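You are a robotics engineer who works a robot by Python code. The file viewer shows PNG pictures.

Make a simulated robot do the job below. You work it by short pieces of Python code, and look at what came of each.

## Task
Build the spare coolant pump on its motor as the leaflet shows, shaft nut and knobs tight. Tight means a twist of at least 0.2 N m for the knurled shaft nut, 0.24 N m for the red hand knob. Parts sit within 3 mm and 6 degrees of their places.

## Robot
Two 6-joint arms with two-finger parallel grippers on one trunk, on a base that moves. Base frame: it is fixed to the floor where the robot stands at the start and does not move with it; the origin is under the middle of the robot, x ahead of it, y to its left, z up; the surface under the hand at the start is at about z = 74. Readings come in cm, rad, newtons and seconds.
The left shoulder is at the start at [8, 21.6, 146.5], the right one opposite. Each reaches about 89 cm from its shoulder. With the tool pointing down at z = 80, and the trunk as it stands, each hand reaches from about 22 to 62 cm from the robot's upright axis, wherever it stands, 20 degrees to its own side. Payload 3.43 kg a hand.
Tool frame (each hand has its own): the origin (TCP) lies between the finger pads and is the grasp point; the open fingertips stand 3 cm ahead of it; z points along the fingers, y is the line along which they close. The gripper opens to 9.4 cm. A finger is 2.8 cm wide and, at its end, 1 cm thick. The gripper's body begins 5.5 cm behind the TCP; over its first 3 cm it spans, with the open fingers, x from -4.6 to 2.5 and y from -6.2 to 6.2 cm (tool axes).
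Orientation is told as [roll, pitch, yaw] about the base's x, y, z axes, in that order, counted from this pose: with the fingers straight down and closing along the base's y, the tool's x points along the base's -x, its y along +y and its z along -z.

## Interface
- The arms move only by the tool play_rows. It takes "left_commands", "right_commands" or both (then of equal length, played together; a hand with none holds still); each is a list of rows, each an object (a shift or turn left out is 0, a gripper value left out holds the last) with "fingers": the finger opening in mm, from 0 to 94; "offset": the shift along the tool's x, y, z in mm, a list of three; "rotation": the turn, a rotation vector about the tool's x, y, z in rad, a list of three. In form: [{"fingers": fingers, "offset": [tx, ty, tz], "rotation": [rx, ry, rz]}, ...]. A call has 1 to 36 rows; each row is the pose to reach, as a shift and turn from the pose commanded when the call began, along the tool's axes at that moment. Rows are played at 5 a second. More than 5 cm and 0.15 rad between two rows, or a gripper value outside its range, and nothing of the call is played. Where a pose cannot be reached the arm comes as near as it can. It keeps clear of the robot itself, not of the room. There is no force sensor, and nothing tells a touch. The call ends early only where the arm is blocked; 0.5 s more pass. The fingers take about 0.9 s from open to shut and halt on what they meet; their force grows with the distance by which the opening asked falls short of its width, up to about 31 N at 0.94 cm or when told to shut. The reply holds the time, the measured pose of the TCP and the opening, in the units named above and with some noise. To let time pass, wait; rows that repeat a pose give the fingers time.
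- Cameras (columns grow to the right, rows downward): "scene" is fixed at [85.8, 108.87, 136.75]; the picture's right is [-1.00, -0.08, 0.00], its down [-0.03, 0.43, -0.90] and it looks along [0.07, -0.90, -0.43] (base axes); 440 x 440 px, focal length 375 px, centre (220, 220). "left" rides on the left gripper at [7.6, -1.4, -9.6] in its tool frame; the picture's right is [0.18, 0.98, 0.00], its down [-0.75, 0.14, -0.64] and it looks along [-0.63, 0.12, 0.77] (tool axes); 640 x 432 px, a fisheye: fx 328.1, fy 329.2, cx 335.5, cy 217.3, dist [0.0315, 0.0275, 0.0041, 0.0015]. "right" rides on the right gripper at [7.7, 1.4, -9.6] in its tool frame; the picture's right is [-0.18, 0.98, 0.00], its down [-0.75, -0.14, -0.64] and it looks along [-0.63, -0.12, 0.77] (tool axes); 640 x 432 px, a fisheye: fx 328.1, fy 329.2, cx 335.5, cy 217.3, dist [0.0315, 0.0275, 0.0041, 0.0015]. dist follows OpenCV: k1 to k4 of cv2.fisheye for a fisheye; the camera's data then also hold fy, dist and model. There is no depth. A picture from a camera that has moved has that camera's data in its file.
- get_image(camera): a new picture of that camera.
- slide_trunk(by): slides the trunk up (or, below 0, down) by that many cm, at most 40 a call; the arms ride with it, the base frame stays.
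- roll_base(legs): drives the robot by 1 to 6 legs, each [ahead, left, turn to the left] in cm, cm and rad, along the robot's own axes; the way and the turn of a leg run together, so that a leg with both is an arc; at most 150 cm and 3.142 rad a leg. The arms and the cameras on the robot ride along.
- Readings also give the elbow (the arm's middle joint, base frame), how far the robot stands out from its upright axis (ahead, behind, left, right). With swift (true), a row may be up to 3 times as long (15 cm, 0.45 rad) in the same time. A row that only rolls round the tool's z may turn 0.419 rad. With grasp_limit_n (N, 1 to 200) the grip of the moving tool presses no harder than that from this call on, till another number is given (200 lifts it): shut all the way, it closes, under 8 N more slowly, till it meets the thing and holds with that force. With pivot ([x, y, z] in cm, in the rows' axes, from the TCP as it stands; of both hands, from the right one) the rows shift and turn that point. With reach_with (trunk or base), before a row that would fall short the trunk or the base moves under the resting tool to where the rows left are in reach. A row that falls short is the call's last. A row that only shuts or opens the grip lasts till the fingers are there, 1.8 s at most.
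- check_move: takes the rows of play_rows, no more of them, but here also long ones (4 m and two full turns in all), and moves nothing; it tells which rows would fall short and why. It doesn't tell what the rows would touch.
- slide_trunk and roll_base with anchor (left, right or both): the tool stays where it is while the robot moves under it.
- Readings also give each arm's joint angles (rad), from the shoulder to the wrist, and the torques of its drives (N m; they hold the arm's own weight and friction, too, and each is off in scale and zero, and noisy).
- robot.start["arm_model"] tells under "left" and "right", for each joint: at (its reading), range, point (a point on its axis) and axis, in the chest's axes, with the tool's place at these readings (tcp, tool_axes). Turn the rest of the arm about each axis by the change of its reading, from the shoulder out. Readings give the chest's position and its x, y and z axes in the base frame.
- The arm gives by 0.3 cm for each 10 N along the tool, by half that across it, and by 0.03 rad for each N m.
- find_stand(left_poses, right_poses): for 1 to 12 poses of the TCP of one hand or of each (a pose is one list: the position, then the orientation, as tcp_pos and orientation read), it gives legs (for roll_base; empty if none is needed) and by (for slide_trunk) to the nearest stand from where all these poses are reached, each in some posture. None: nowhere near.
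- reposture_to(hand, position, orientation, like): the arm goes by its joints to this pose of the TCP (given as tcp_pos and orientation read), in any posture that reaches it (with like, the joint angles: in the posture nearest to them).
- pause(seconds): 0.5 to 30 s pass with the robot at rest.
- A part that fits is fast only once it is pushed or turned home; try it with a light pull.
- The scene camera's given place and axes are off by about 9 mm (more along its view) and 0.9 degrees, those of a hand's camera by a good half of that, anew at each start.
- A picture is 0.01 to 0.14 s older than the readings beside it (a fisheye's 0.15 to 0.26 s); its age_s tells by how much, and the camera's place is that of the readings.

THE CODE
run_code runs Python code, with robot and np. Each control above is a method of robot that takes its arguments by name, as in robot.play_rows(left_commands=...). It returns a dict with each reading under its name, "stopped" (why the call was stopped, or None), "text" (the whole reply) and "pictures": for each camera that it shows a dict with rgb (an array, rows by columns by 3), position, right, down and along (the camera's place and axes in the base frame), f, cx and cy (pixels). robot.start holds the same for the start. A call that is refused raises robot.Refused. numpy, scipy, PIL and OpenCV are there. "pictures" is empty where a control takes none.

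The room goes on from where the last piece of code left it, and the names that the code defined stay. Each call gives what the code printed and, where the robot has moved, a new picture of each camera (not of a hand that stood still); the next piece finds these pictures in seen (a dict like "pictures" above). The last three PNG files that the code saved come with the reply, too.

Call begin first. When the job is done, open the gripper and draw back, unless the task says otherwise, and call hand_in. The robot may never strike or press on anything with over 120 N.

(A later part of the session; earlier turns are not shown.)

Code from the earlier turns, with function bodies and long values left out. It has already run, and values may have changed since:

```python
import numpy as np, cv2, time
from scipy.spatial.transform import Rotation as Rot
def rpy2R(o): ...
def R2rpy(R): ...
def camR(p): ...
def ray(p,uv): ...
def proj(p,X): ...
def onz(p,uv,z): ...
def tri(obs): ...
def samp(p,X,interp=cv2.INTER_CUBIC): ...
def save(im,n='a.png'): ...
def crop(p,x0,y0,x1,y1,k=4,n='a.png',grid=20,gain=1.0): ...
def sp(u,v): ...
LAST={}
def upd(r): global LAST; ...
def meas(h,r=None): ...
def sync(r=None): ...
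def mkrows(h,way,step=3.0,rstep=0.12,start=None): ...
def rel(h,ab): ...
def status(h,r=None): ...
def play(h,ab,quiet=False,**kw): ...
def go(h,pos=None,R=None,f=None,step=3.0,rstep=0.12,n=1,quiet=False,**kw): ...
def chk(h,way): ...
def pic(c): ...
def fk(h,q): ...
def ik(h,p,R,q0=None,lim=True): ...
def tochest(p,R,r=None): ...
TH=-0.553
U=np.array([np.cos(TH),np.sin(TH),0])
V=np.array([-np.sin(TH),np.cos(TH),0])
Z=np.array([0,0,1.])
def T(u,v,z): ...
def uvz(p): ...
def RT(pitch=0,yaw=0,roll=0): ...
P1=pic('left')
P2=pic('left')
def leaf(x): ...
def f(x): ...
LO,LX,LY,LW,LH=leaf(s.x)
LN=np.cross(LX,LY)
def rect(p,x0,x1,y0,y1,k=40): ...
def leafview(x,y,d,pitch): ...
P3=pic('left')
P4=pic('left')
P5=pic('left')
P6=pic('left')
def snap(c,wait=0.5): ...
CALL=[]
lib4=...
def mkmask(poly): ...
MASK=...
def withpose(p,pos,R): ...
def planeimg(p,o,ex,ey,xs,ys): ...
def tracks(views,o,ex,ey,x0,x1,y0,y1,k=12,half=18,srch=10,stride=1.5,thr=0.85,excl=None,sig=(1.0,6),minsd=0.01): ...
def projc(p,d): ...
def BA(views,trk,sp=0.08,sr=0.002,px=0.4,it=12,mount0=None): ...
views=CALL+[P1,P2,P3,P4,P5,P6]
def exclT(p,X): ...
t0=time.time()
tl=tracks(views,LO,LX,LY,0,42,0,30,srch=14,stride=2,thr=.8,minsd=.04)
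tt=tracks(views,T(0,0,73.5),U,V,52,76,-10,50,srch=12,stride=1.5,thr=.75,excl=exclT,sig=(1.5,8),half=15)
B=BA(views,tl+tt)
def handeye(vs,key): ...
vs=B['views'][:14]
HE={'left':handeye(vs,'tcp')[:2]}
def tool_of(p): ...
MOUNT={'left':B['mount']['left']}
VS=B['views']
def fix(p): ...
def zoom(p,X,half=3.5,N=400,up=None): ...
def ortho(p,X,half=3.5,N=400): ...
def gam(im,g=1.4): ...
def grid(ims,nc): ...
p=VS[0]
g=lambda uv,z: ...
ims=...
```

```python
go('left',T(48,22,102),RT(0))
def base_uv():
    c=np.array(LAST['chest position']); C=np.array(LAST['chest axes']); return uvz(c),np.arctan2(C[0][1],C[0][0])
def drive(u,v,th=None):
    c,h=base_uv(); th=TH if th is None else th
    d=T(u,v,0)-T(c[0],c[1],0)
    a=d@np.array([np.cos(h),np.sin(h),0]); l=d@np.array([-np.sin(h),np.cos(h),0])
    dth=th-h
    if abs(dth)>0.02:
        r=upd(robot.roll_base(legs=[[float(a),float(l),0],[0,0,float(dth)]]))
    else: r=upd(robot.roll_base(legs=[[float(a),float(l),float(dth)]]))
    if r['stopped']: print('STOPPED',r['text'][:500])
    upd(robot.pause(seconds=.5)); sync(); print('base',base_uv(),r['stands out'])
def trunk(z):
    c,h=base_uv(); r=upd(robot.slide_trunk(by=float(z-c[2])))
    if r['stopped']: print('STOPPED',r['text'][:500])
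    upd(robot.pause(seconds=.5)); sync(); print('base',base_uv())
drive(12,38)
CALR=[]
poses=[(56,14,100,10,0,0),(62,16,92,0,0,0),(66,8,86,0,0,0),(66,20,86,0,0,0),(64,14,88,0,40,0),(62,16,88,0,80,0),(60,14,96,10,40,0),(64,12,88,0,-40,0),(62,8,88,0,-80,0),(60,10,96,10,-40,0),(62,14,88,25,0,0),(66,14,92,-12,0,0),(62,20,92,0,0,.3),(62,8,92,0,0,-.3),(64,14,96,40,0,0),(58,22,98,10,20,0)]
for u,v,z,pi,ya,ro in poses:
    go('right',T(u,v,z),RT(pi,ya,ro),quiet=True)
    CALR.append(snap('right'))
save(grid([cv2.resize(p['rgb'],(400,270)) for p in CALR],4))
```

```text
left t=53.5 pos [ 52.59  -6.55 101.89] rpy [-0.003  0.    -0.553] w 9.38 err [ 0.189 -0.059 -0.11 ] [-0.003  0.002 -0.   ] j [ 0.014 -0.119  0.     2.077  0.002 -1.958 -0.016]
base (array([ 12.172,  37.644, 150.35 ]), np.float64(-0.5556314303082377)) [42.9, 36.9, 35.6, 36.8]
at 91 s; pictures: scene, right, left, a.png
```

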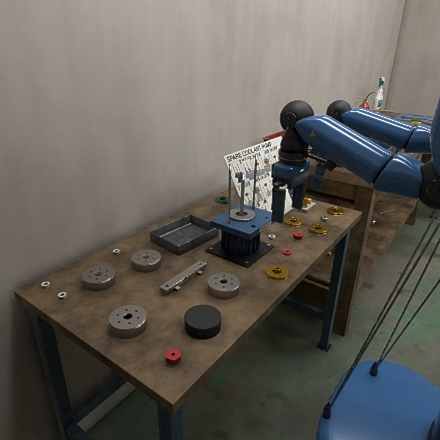

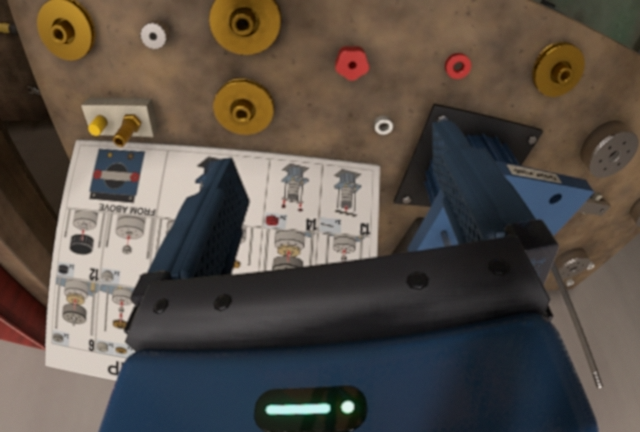

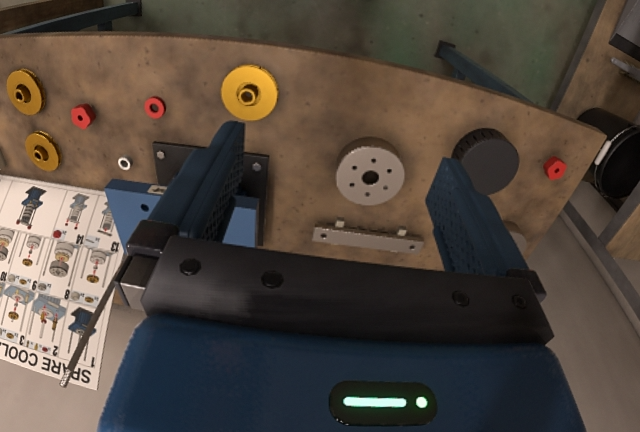

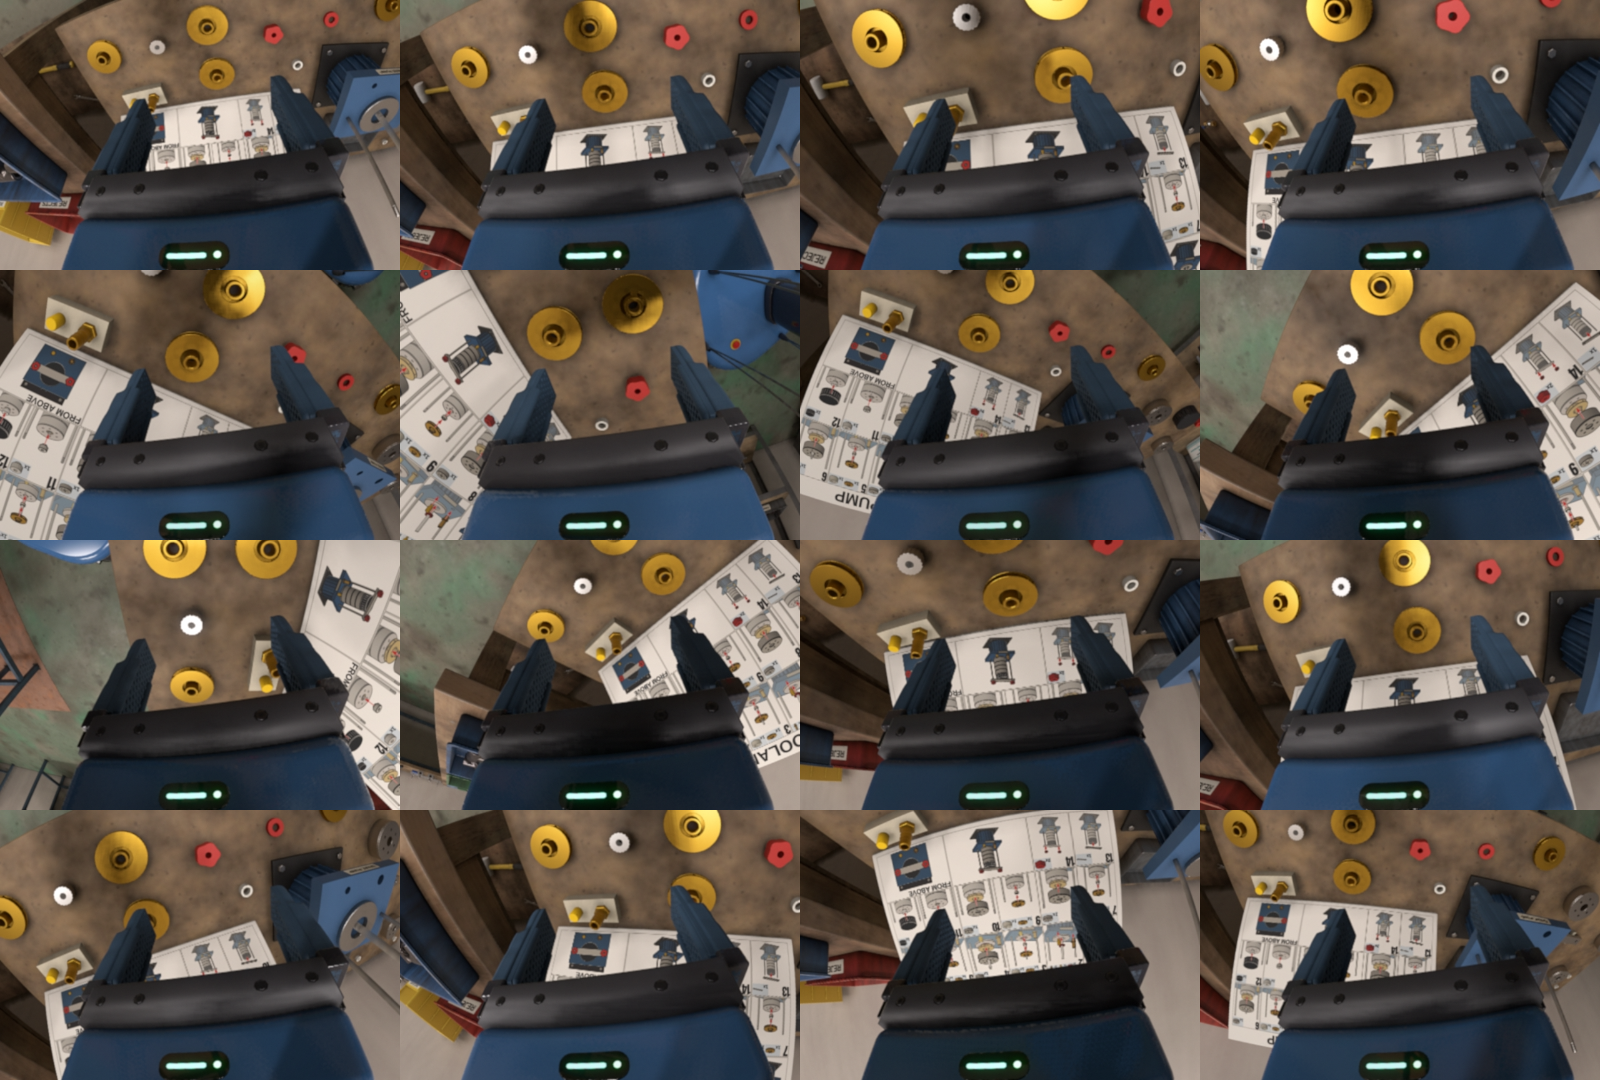

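```python
Xl=B['X'][:len(tl)]; c=np.median(Xl,0)
for _ in range(3):
    n=np.linalg.svd(Xl-Xl.mean(0))[2][2]; d=(Xl-Xl.mean(0))@n; Xl=Xl[np.abs(d)<max(2.5*d.std(),.05)]
n*=np.sign(n@LN); LO=LO-n*((LO-Xl.mean(0))@n); LN=n; LX=np.cross(Z,n); LX/=np.linalg.norm(LX); LY=np.cross(n,LX); print(uvz(LO),uvz(LN),uvz(LX),d.std())
def alltracks(vs,srch=8,urng=(52,76),vrng=(-10,55)):
    tl=tracks(vs,LO,LX,LY,0,42,0,30,srch=srch,stride=2,thr=.8,minsd=.04,sig=(1.5,6))
    tt=tracks(vs,T(0,0,74),U,V,*urng,*vrng,srch=srch,stride=1.5,thr=.75,excl=exclT,sig=(1.5,8),half=15)
    return tl,tt
tl,tt=alltracks(CALR,14)
BR=BA(CALR,tl+tt); print(len(tl),len(tt),BR['mount'],BR['sd'],np.median(np.abs(BR['r'])))
raw=CALL+CALR
tl,tt=alltracks(B['views'][:14]+BR['views'])
B2=BA(raw,tl+tt,sp=.055,sr=.001,px=.2); print(len(tl),len(tt),B2['mount'],B2['sd'],np.median(np.abs(B2['r'])))
print(B2['d'].std(0),np.percentile(B2['X'][len(tl):,2],[10,25,50,75,90]))
print(B2['d'][:14].mean(0),B2['d'][14:].mean(0))
for c,vs in(('left',B2['views'][:14]),('right',B2['views'][14:])):
    print(c,handeye(vs,'tcp')); HE[c]=handeye(vs,'tcp')[:2]; MOUNT[c]=B2['mount'][c]
print(handeye(CALR,'tcp'))
```

```text
[74.568 32.04  73.633] [-0.866  0.018  0.499] [-0.02 -1.    0.  ] 0.026343109694729423
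82 140 {'right': array([ 0.043,  0.621, -0.958,  0.004,  0.004,  0.004])} [0.044 0.074 0.083 0.001 0.002 0.002] 0.07055113235014687
110 201 {'left': array([-0.408,  0.676, -1.13 ,  0.002,  0.004,  0.003]), 'right': array([ 0.052,  0.603, -0.974,  0.004,  0.005,  0.004])} [0.023 0.04  0.046 0.    0.001 0.001 0.023 0.04  0.044 0.    0.001 0.001] 0.08053281627599063
[0.069 0.054 0.062 0.001 0.001 0.001] [73.994 74.01  74.033 74.067 74.094]
[-0.001 -0.02   0.001  0.     0.     0.   ] [ 0.001  0.018 -0.001 -0.    -0.    -0.   ]
left (array([  7.817,  -1.757, -10.88 ]), array([[ 0.184, -0.755, -0.629],
       [ 0.983,  0.138,  0.121],
       [-0.005, -0.641,  0.768]]), array([0.082, 0.067, 0.068]))
right (array([  7.783,   1.487, -10.781]), array([[-0.184, -0.755, -0.629],
       [ 0.983, -0.146, -0.112],
       [-0.007, -0.639,  0.769]]), array([0.068, 0.071, 0.036]))
(array([ 7.633,  1.406, -9.647]), array([[-0.184, -0.754, -0.631],
       [ 0.983, -0.141, -0.118],
       [-0.   , -0.642,  0.767]]), array([0.103, 0.081, 0.083]))
at 91 s; pictures: none, as the robot has not moved
```

```python
def toolcam(p):
    t,Rm=HE[p['cam']]; return withpose(p,t,Rm)
def draw(c,p,X,x0,y0,k,col=(0,255,0),closed=False,dots=False):
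    uv=(proj(p,X)-[max(int(x0),0),max(int(y0),0)]+.5)*k-.5
    if dots:
        for q in uv: cv2.circle(c,tuple(int(round(a*16)) for a in q),32,col,-1,cv2.LINE_AA,4)
    else: cv2.polylines(c,[np.round(uv*16).astype(np.int32)],closed,col,1,cv2.LINE_AA,4)
out=[]
for p in(CALL[7],CALR[8]):
    c=crop(p,100,100,570,300,3.2,None,gain=1.8); q=toolcam(p)
    for s in(-1,1):
        draw(c,q,[[x,s*4.7,z] for x,z in[(-1.4,-4),(-1.4,0),(-1.4,3),(1.4,3),(1.4,0),(1.4,-4)]],100,100,3.2)
        draw(c,q,[[0,s*4.7,z] for z in(-2,-1,0,1,2,3)],100,100,3.2,(255,0,0),dots=True)
    out.append(c)
save(np.vstack(out))
```

```text
at 91 s; pictures: a.png
```

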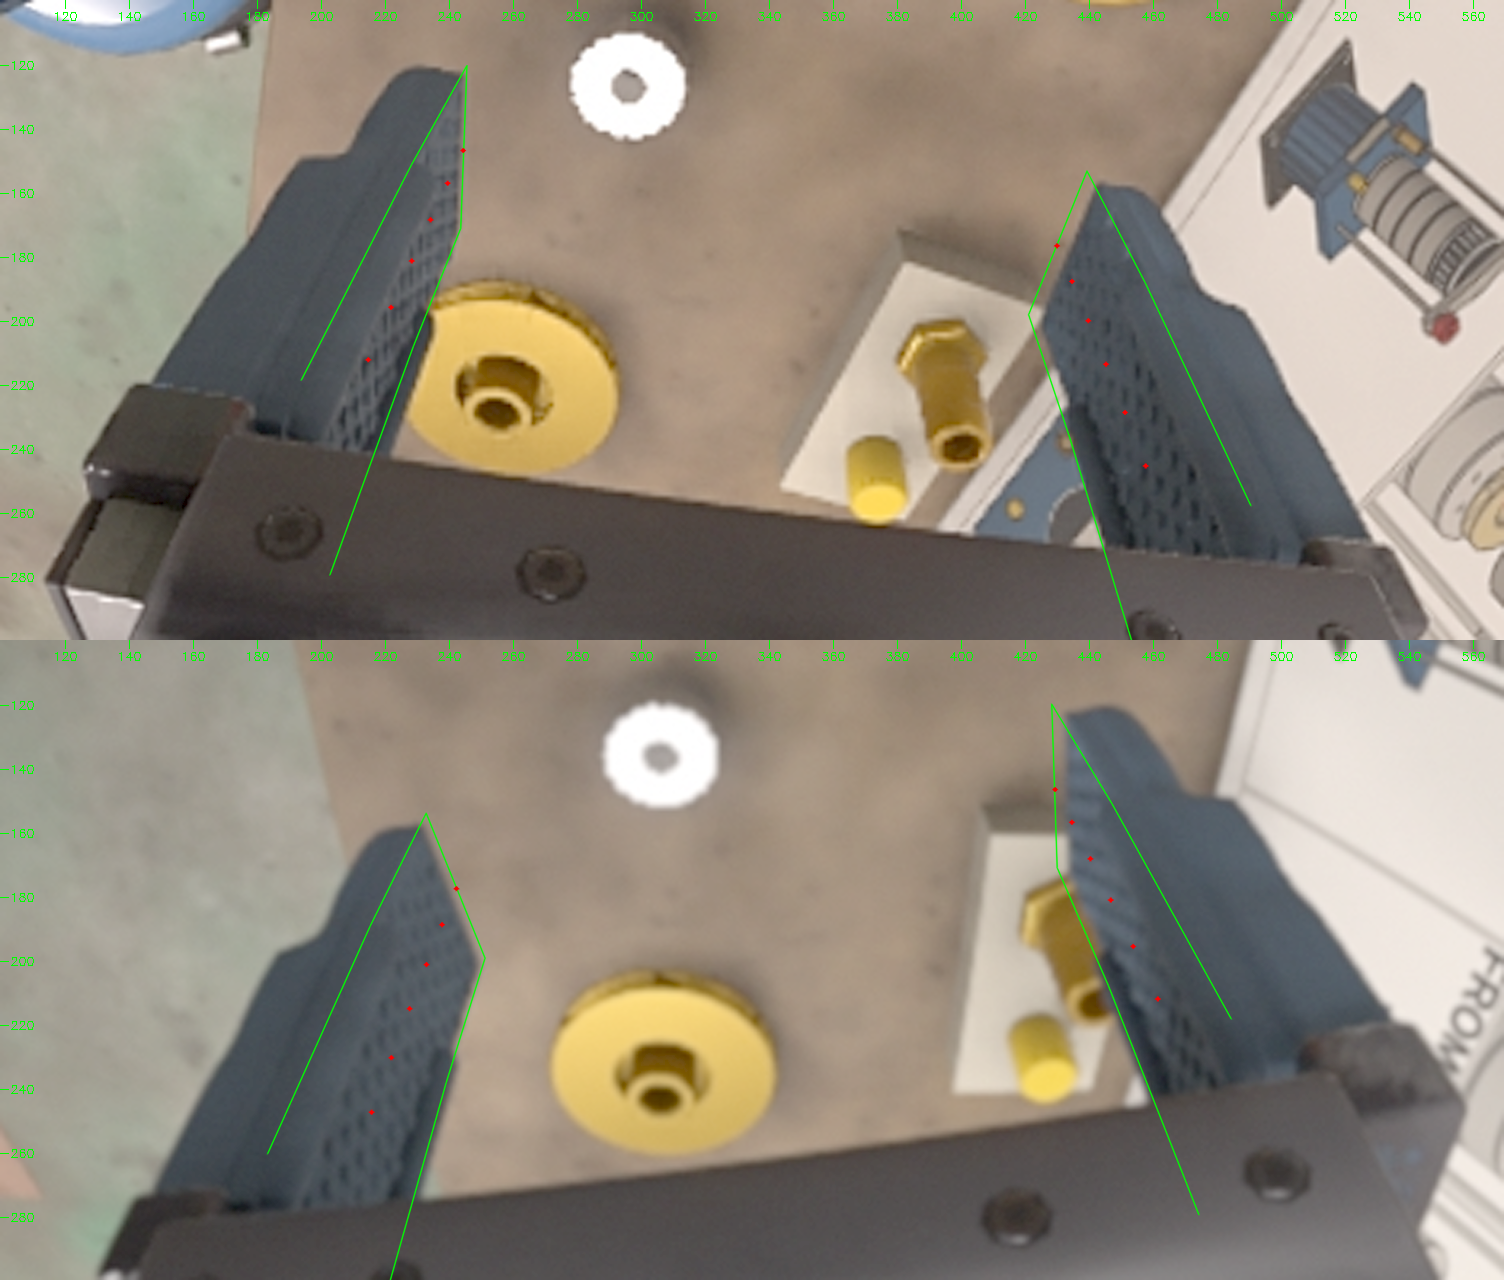

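```python
go('right',T(50,10,100),RT(0))
PV=[]
poses=[(56,50,102,10,0,0),(64,44,99,25,0,0),(64,44,109,35,0,0),(66,44,106,60,0,0),(62,44,92,60,0,0),(64,54,96,35,-35,0),(66,54,108,45,-40,0),(74,58,108,40,-80,0),(73,60,97,30,-80,0),(64,58,102,20,-30,0)]
for u,v,z,pi,ya,ro in poses:
    R=RT(pi,ya,ro); q,e=ik('left',*tochest(T(u,v,z),R),LAST['left_joint angles']); print(q,e)
```

```text
right t=92.8 pos [ 47.75 -17.71 100.02] rpy [ 0.002 -0.002 -0.554] w 9.38 err [-0.05   0.043  0.02 ] [ 0.001 -0.003 -0.001] j [ 0.195 -0.127  0.     2.025  0.002 -1.895 -0.195]
[-0.271 -0.026  0.     1.975 -0.048 -1.781  0.259] 3.559726905868513e-14
[-0.401  0.08   0.     1.707 -0.17  -1.384  0.401] 1.116063165194721e-14
[-0.436  0.057  0.     2.    -0.247 -1.493  0.386] 9.44492925156316e-15
[-0.488 -0.099  0.     1.862 -0.57  -0.858  0.658] 1.543714183631009e-14
[-0.555 -0.137  0.     1.454 -0.992 -0.579  1.21 ] 3.195637100749117e-14
[ 0.051 -0.035  0.     1.688  0.39  -1.176 -0.723] 1.4412357466263934e-14
[ 0.123  0.016  0.     1.938  0.553 -1.386 -0.76 ] 1.1113290554748022e-13
[ 0.229  0.52   0.     1.264  0.713 -1.766 -1.472] 1.780534635308769e-14
[ 0.215  0.509  0.     1.001  0.523 -1.537 -1.634] 2.2667905493525192e-14
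[ 0.066  0.084  0.     1.818  0.191 -1.608 -0.552] 1.1363131268555636e-10
at 93 s; pictures: scene, right
```

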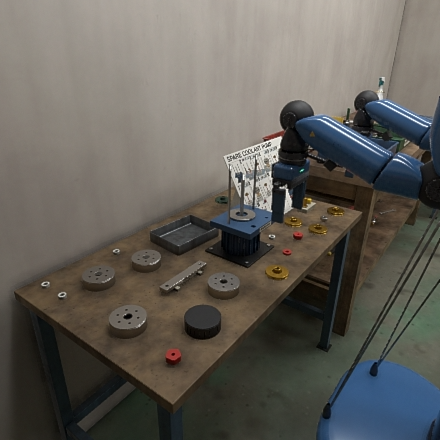

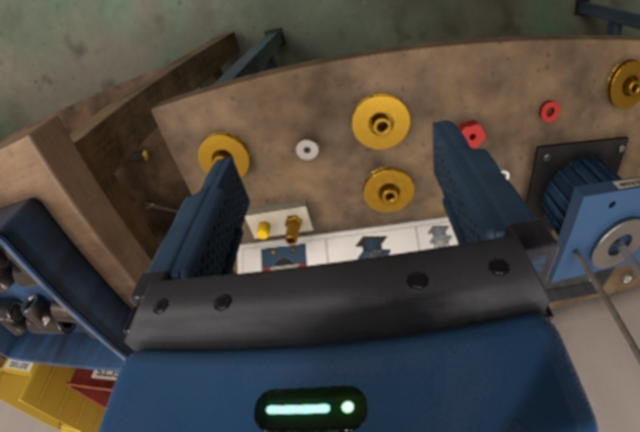

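```python
for u,v,z,pi,ya,ro in [(56,50,102,10,0,0),(58,44,102,30,0,0)]:
    go('left',T(u,v,z),RT(pi,ya,ro),quiet=True); PV.append(snap('left'))
crop(PV[-1],200,0,480,270,4,'a.png',gain=1.3)
crop(CALL[13],460,110,640,400,4,'b.png',gain=1.3)
```

```text
at 96 s; pictures: scene, left, a.png, b.png
```

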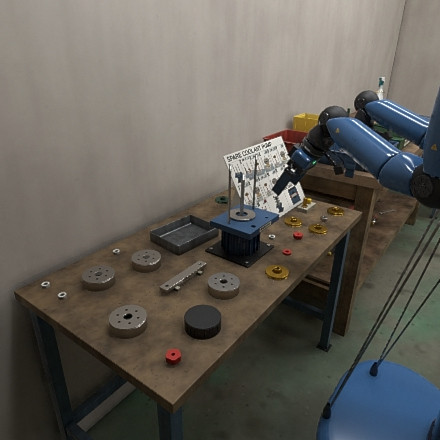

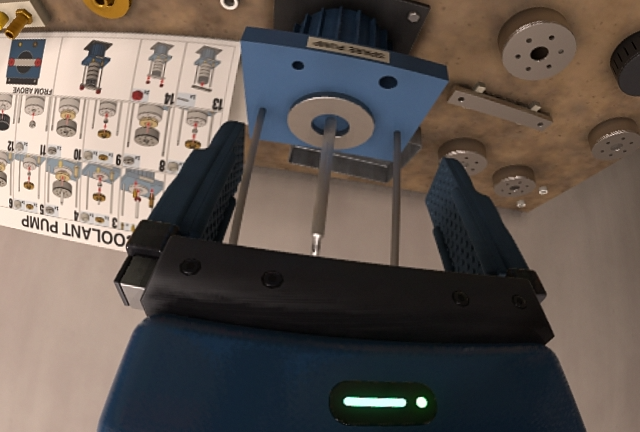

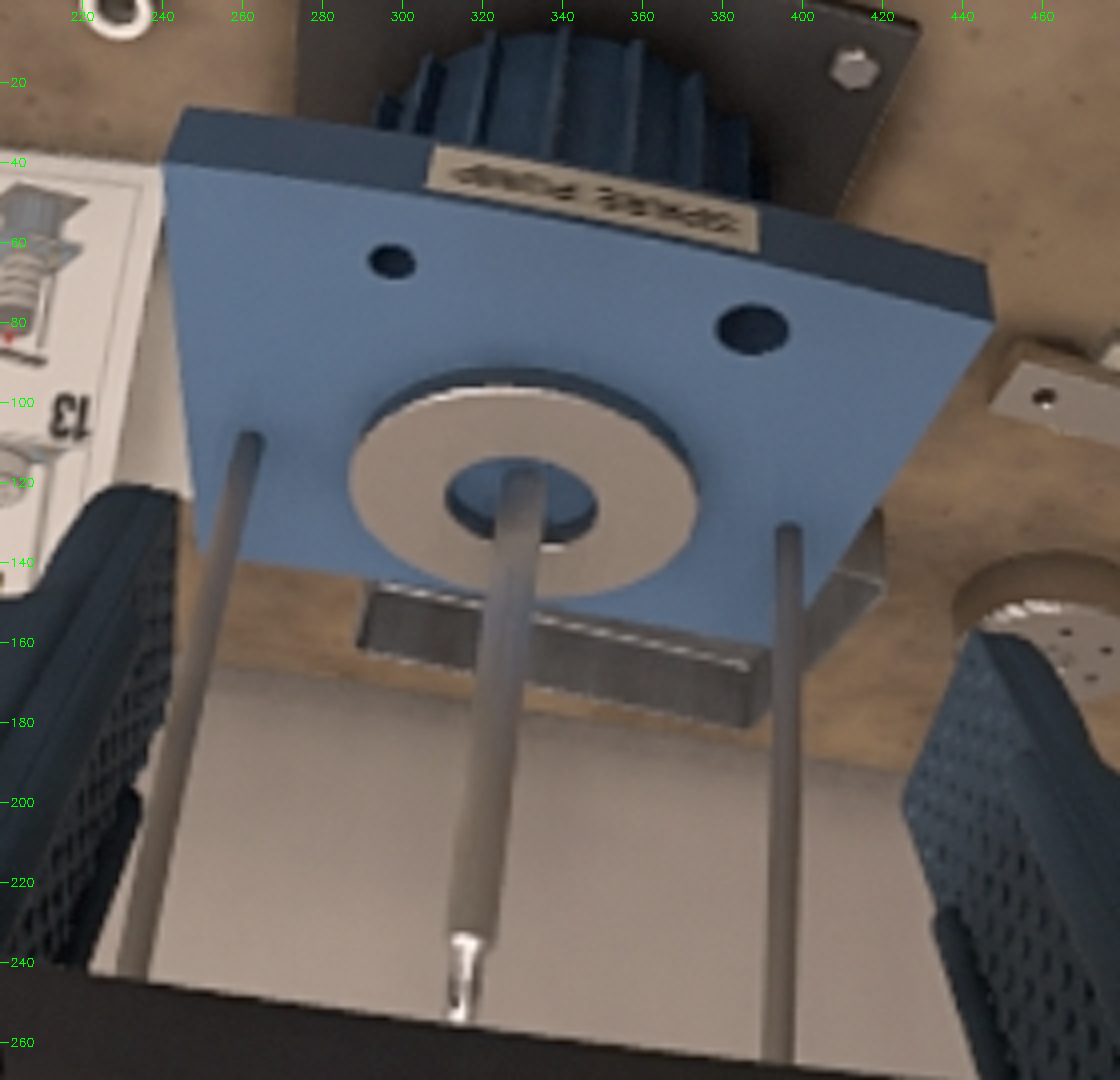

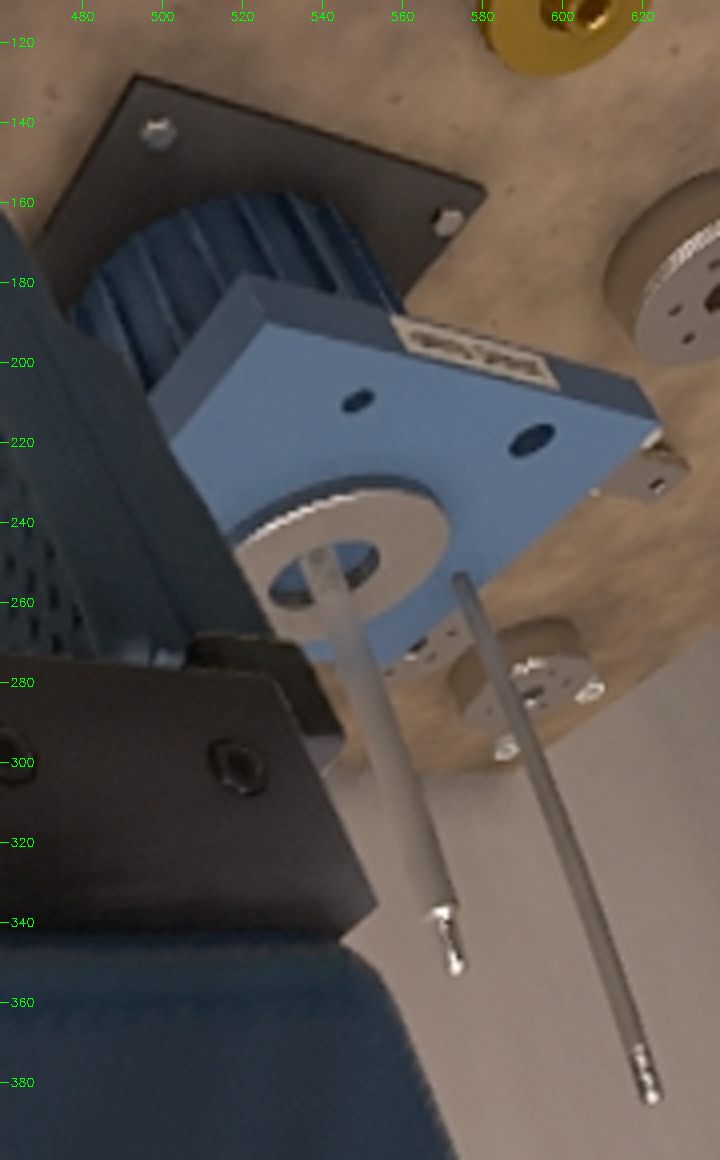

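```python
a=fix(PV[1]); b=B2['views'][13]
for n,u1,u2 in [('cornerR',(239.7,40),(526,189.7)),('cornerL',(447.5,80),(624,215.5)),('plughole',(297.3,64.6),(548.8,209.5)),('niphole',(387.2,81.6),(592.2,219.2)),('rodLbase',(396.3,131.5),(574.5,254)),('shaft shoulder',(316.5,233),(569.5,336.5)),('seat c',(329.3,125),(540,253)),('bolt',(413,16.5),(571.5,164.5))]:
    X,e=tri([(a,u1),(b,u2)]); print(n,uvz(X),e)
print(uvz(onz(a,(261.5,109),85.4)))
def atu(p,uv,u):
    d=ray(p,uv)[0]; return uvz(p['position']+d*(u-p['position']@U)/(d@U))
print(atu(b,(573.5,353),74.5),atu(b,(622.5,385),74.3))
```

```text
cornerR [64.453 35.489 86.384] [array([-0.,  0.]), array([ 0., -0.])]
cornerL [64.556 53.464 86.425] [array([-0.2,  0.6]), array([ 0.1, -0.4])]
plughole [66.424 40.468 86.438] [array([-0.1,  0.2]), array([ 0. , -0.2])]
niphole [66.43  48.478 86.463] [array([-0.1,  0.2]), array([ 0. , -0.1])]
rodLbase [73.345 51.611 86.62 ] [array([-0.2,  0.8]), array([ 0.1, -0.6])]
shaft shoulder [73.36  44.404 98.997] [array([-0.1,  1. ]), array([-0.1, -0.7])]
seat c [73.504 44.414 87.204] [array([-0.1,  0.3]), array([ 0. , -0.2])]
bolt [66.427 51.502 75.128] [array([-0.1, -0.1]), array([0. , 0.1])]
[[74.842 36.914 85.4  ]]
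[ 74.5    45.581 100.745] [ 74.3    52.794 105.45 ]
at 96 s; pictures: none, as the robot has not moved
```

```python
for u,v,z,pi,ya,ro in [(64,44.4,99,20,0,0),(64,44.4,107,35,0,0),(64,44.4,106,62,0,0),(62,44.4,98,62,0,0),(63,54,98,30,-35,0),(65,55,108,45,-40,0),(73,61,109,45,-80,0),(73,62,99,30,-80,0),(62,60,102,20,-30,0)]:
    go('left',T(u,v,z),RT(pi,ya,ro),quiet=True); PV.append(snap('left'))
save(grid([p['rgb'][:290][::-1,::-1] for p in PV[2:]],3))
```

```text
at 115 s; pictures: scene, left, a.png
```

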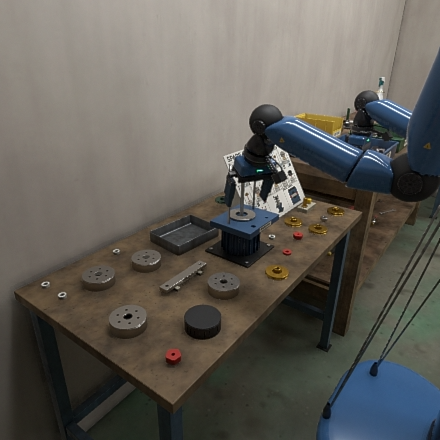

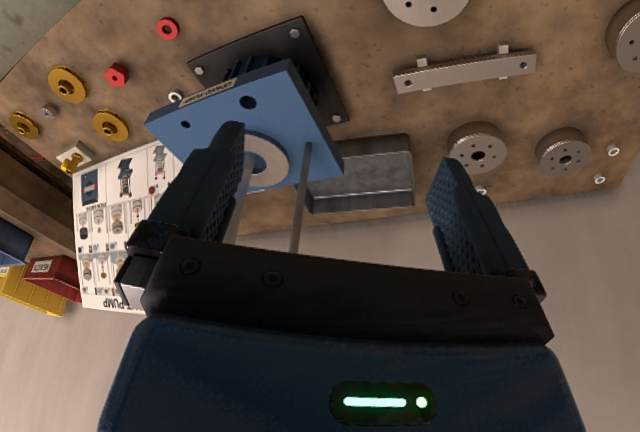

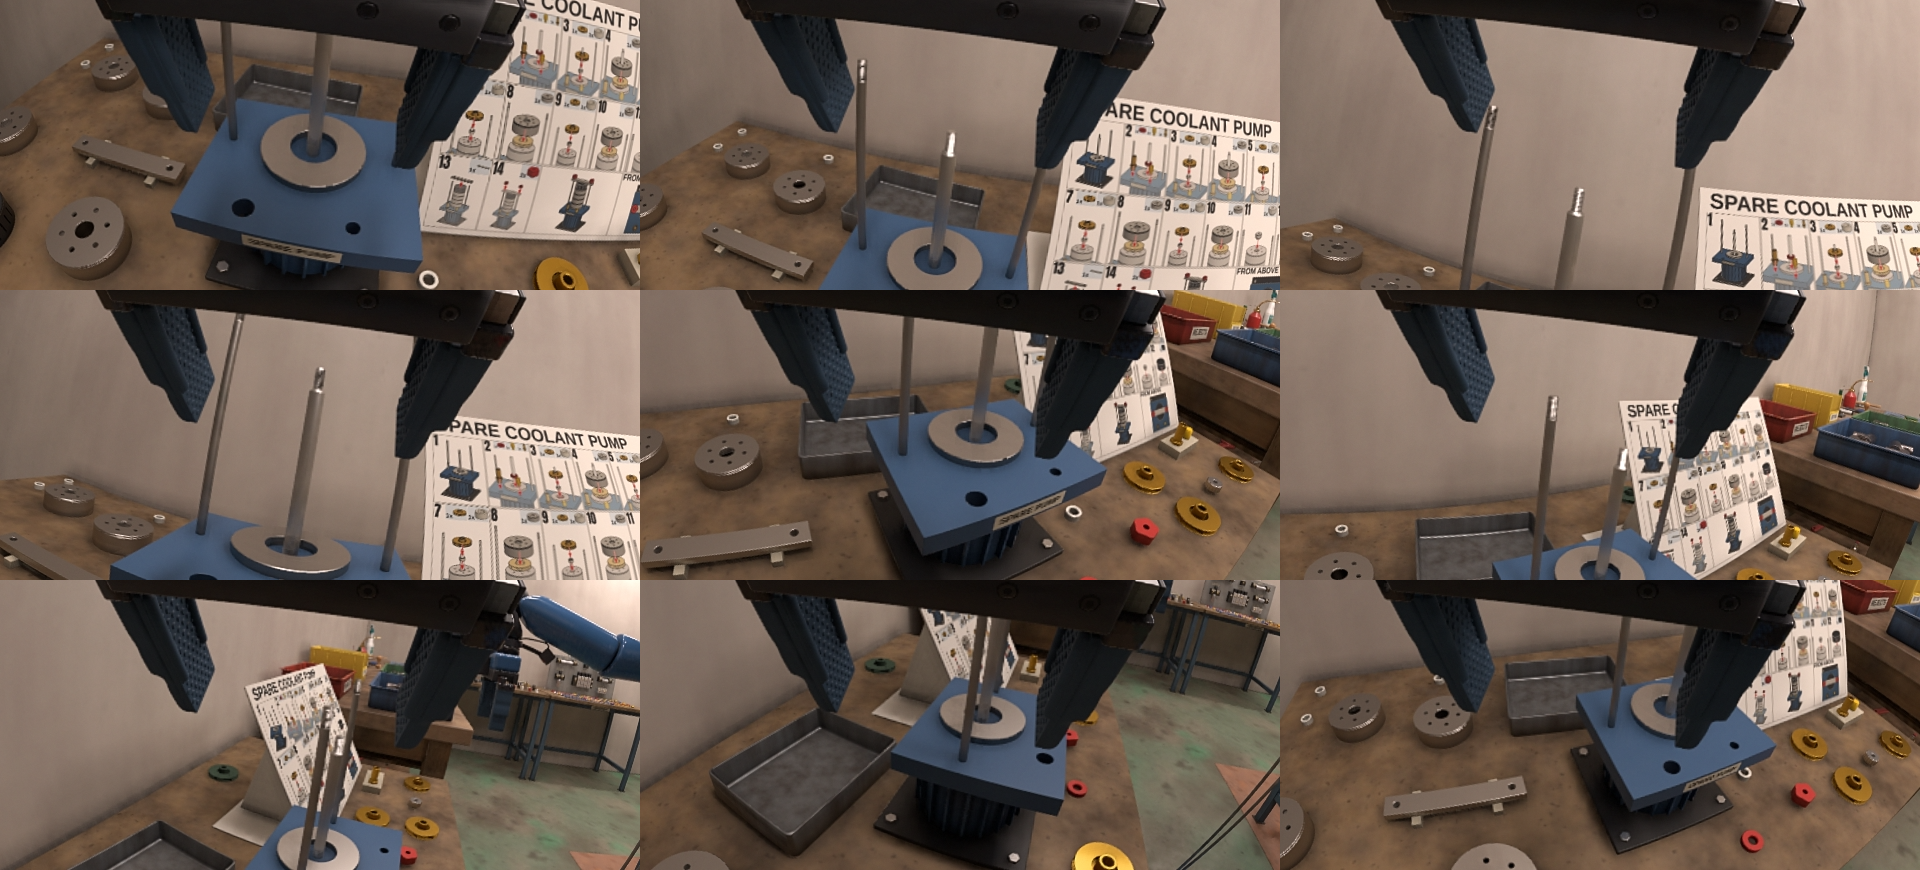

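```python
go('left',T(50,60,102),RT(0)); go('right',T(43,12,102),RT(0))
drive(18,58)
LV=[]
for u,v,z,pi,ya,ro in [(62,66,96,0,0,0),(66,62,88,5,0,0),(66,78,90,10,0,0),(66,92,90,5,0,0),(76,90,90,15,0,0),(78,70,90,15,0,0),(88,70,90,30,0,0),(90,84,90,30,0,0),(95,90,86,45,0,0),(95,72,86,45,0,0),(74,72,83,50,0,0),(62,80,83,50,0,0)]:
    R=RT(pi,ya,ro); q,e=ik('left',*tochest(T(u,v,z),R),LAST['left_joint angles']); print(q,e)
```

```text
left t=116.5 pos [ 74.11  24.85 102.15] rpy [-0.001 -0.001 -0.549] w 9.38 err [0.048 0.055 0.15 ] [-0.001 -0.     0.004] j [ 0.033 -0.127  0.     2.093  0.    -1.963 -0.024]
right t=117.6 pos [ 42.69 -12.35 102.04] rpy [ 0.001 -0.005 -0.553] w 9.38 err [-0.204  0.024  0.04 ] [-0.002 -0.005  0.   ] j [ 0.171 -0.321  0.     2.255  0.002 -1.93  -0.173]
base (array([ 18.198,  57.886, 150.32 ]), np.float64(-0.5497486756749963)) [42.5, 40.6, 32.6, 33.9]
[-0.362  0.076  0.     1.674 -0.    -1.75   0.359] 2.4213695203519783e-10
[-0.433  0.198  0.     1.265 -0.037 -1.384  0.435] 1.3230287778904474e-10
[-0.043  0.026  0.     1.535 -0.008 -1.387  0.041] 3.209761112769817e-14
[ 0.315  0.133  0.     1.414  0.027 -1.463 -0.32 ] 2.160232087166236e-14
[ 0.229  0.313  0.     1.148  0.063 -1.206 -0.247] 1.5921525361992372e-14
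[-0.203  0.372  0.     1.058 -0.056 -1.174  0.215] 1.7838412114788524e-14
[-0.184  0.644  0.     0.524 -0.149 -0.658  0.275] 3.1479024059741245e-14
[ 0.081  0.799  0.     0.218  0.087 -0.492 -0.15 ] 0.22222684998382136
[ 0.177  0.733  0.     0.218  0.549 -0.187 -0.668] 6.074683302286325
[-0.132  0.729  0.     0.218 -0.431 -0.169  0.516] 5.728522436643655
[-0.231  0.089  0.     0.986 -0.69  -0.275  0.819] 4.538685466594461e-14
[ 0.024 -0.269  0.     1.349  0.1   -0.208 -0.115] 1.0586090255746463e-14
at 120 s; pictures: scene, right, left
```

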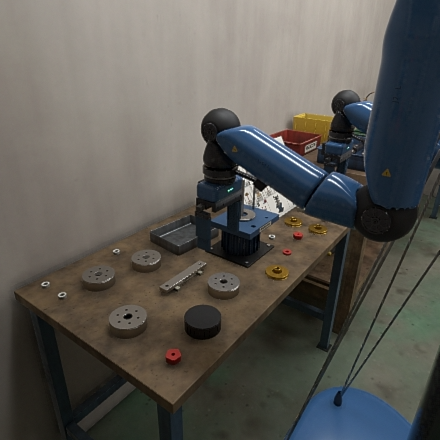

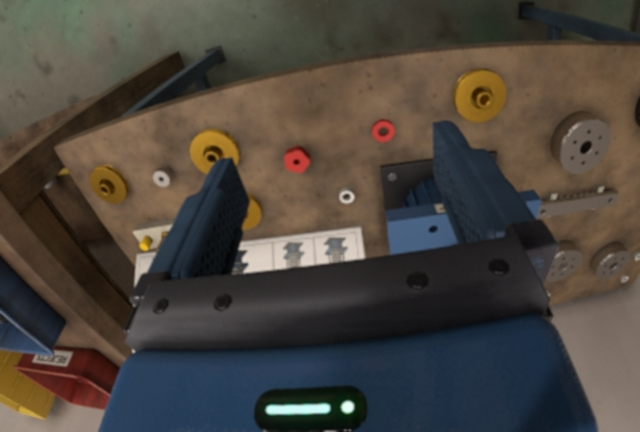

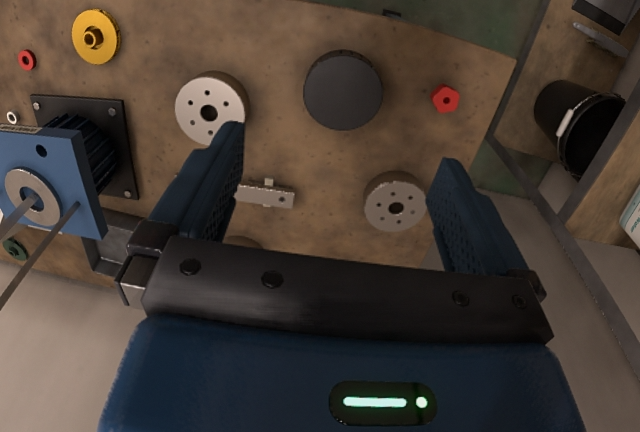

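```python
trunk(138)
for u,v,z,pi,ya,ro in [(62,68,94,0,0,0),(66,64,88,5,0,0),(66,78,90,10,0,0),(66,92,90,5,0,0),(76,90,90,15,0,0),(78,70,90,15,0,0),(88,70,90,25,0,0),(90,84,90,25,0,0),(96,90,87,40,0,0),(96,72,87,40,0,0),(72,70,85,45,0,0),(60,80,85,45,0,0)]:
    R=RT(pi,ya,ro); q,e=ik('left',*tochest(T(u,v,z),R),LAST['left_joint angles'])
    if e>.05: print('skip',u,v,z,e); continue
    go('left',T(u,v,z),R,quiet=True); LV.append(snap('left'))
save(grid([p['rgb'][:290][::-1,::-1] for p in LV],3))
```

```text
base (array([ 18.007,  57.815, 138.23 ]), np.float64(-0.5497486756749963))
skip 62 68 94 1.044249942123949
at 147 s; pictures: scene, right, left, a.png
```

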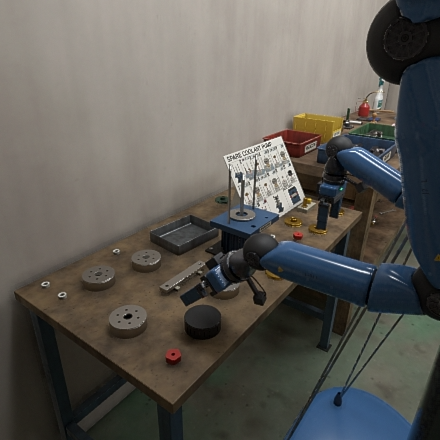

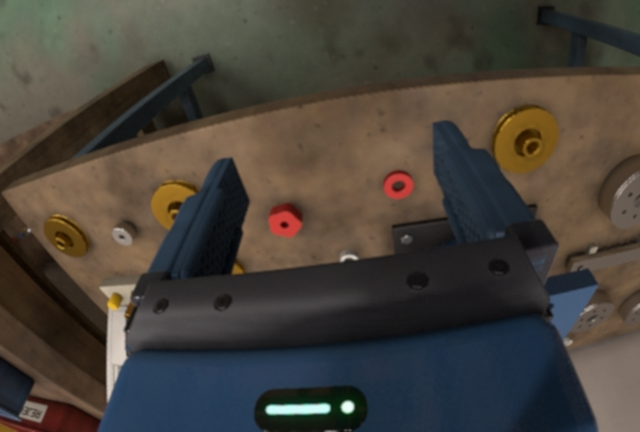

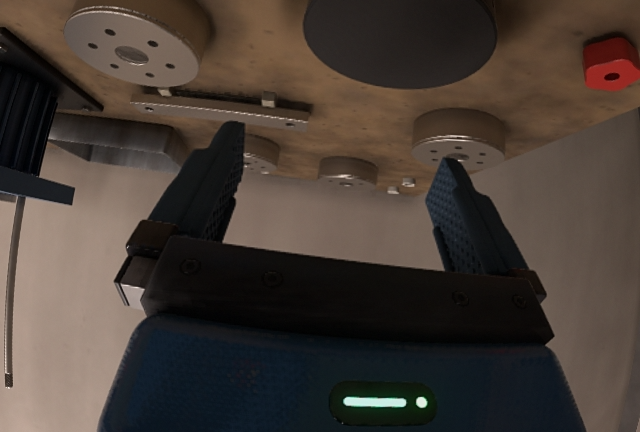

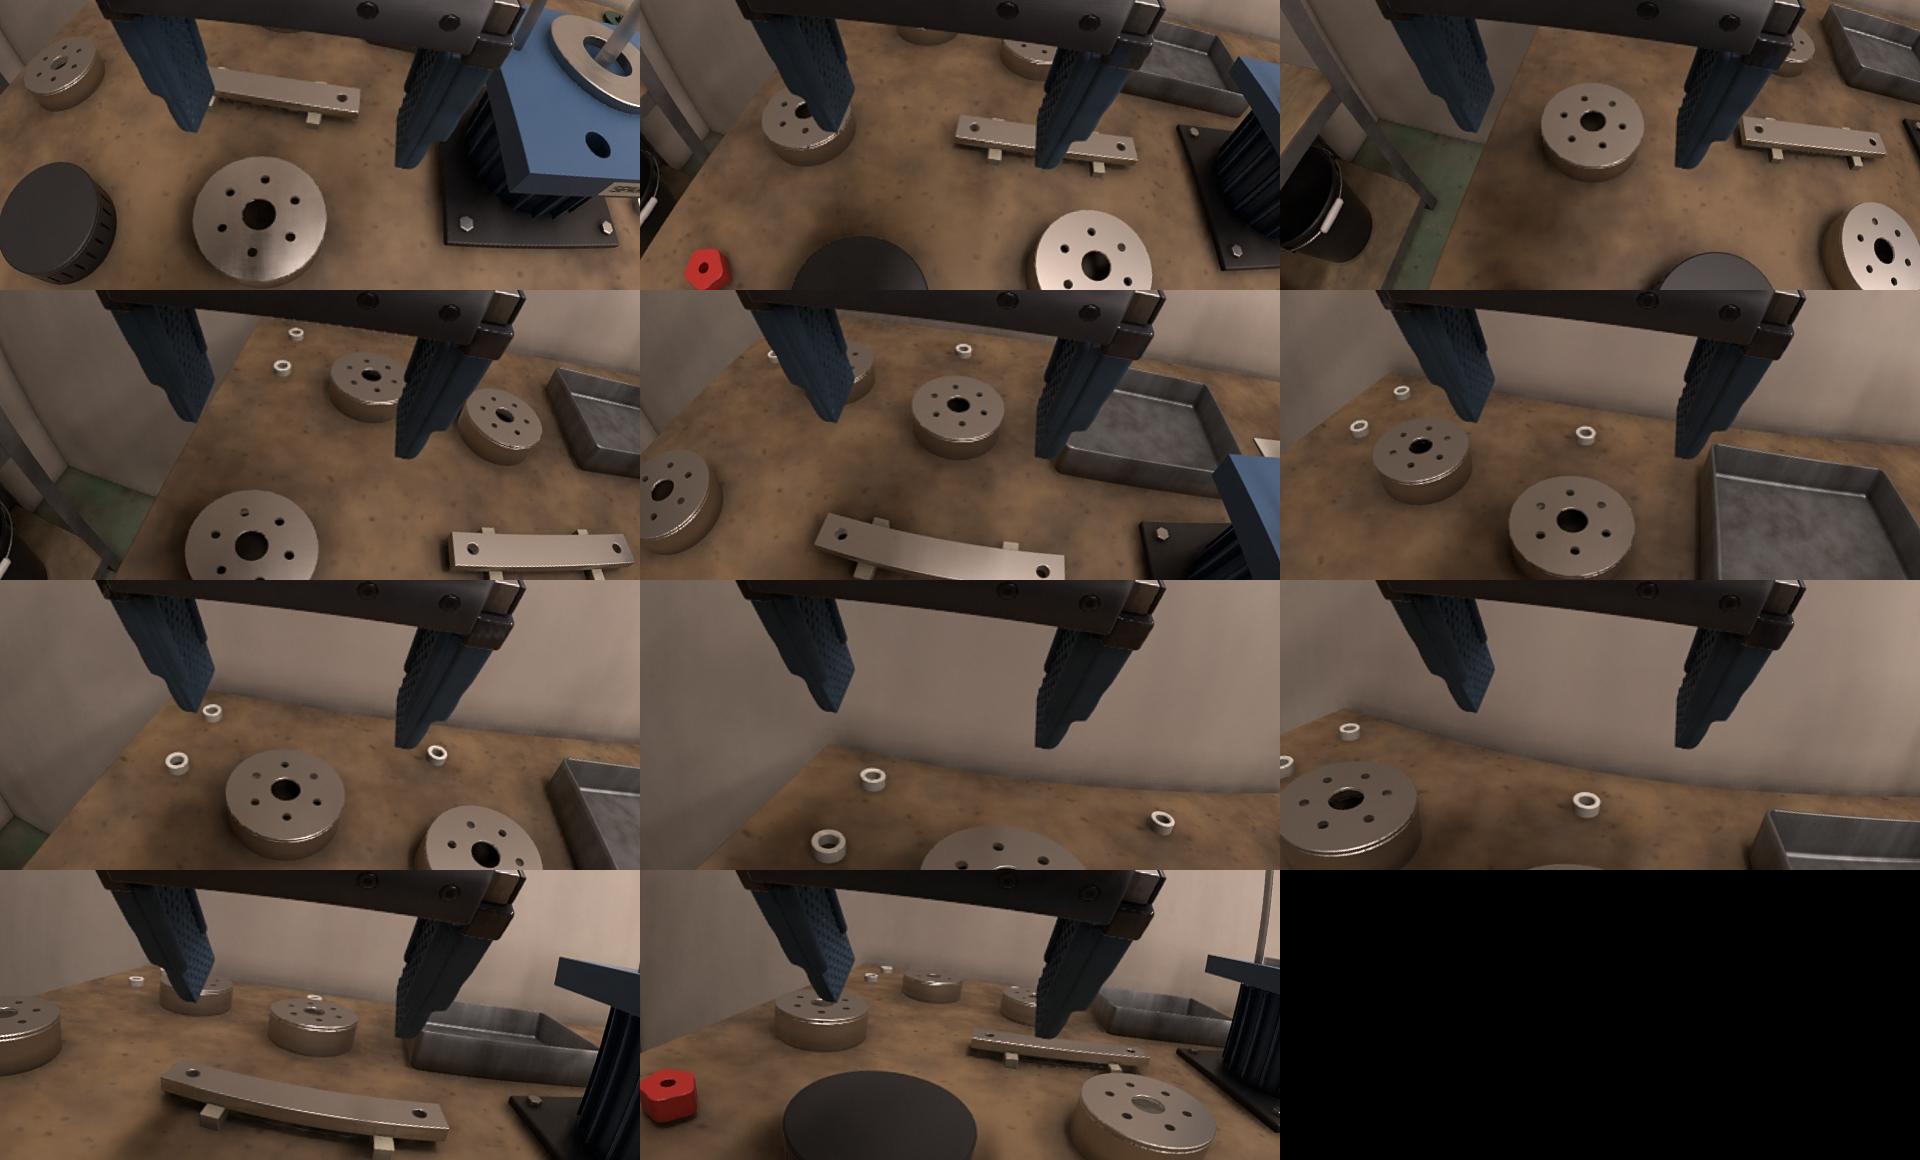

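```python
go('left',T(58,78,90),RT(0))
raw=CALL+CALR+PV+LV
init=B2['views']+[fix(p) for p in PV+LV]
t0=time.time()
tl,tt=alltracks(init,urng=(52,112),vrng=(-10,104))
B3=BA(raw,tl+tt,sp=.06,sr=.0011,px=.25); print(len(tl),len(tt),B3['mount'],B3['sd'],np.median(np.abs(B3['r'])),time.time()-t0)
print(B3['d'].std(0),np.percentile(B3['X'][len(tl):,2],[10,25,50,75,90])); print(np.bincount(B3['vi'],minlength=len(raw)))
GV=B3['views']
def mosaic(views,z,k=12):
    vs=np.arange(106,-14,-1/k); us=np.arange(114,48,-1/k)
    X=us[:,None,None]*U+vs[None,:,None]*V+Z*z
    best=np.zeros(X.shape[:2]); out=np.zeros(X.shape,np.uint8)
    for p in views:
        uv=proj(p,X.reshape(-1,3)).reshape(X.shape[:2]+(2,)).astype(np.float32)
        m=cv2.remap(MASK[p['cam']],uv[...,0],uv[...,1],cv2.INTER_NEAREST)>0
        d=X-p['position']; r=np.linalg.norm(d,axis=2); s=m*(-d[...,2]/r)**4/r
        im=cv2.remap(p['rgb'],uv[...,0],uv[...,1],cv2.INTER_LINEAR); w=s>best; out[w]=im[w]; best[w]=s[w]
    for v in range(-10,106,10): x=int((106-v)*k); cv2.line(out,(x,0),(x,8),(0,255,0)); cv2.putText(out,str(v),(x-10,22),0,.45,(0,255,0))
    for u in range(50,114,10): y=int((114-u)*k); cv2.line(out,(0,y),(8,y),(0,255,0)); cv2.putText(out,str(u),(10,y+4),0,.45,(0,255,0))
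    return out
save(gam(mosaic([p for p in GV if p['cam']=='left'],75.5),1.2))
```

```text
left t=148.4 pos [90.35 35.86 90.06] rpy [-0.002 -0.003 -0.553] w 9.38 err [ 0.026 -0.05   0.06 ] [-0.003 -0.002 -0.   ] j [-0.045 -0.065  0.     2.033  0.002 -1.967  0.042]
169 516 {'left': array([-0.392,  0.618, -1.062,  0.002,  0.003,  0.002]), 'right': array([ 0.056,  0.545, -0.895,  0.004,  0.005,  0.003])} [0.021 0.03  0.027 0.    0.    0.    0.023 0.031 0.031 0.    0.    0.   ] 0.06680688452792793 16.32988214492798
[0.061 0.056 0.065 0.001 0.001 0.001] [73.993 74.008 74.035 74.055 74.077]
[146  85 123 106  74 147  96  58 138  89 148 169  95 190 155 100  93  82 123  76 165  70  64  99  84  89 132  99 106 188 141 124 130  97  30  67  71  11   0
  33 150  74 153  83 123 141  90  76  48  66  48  37]
at 148 s; pictures: scene, left, a.png
```

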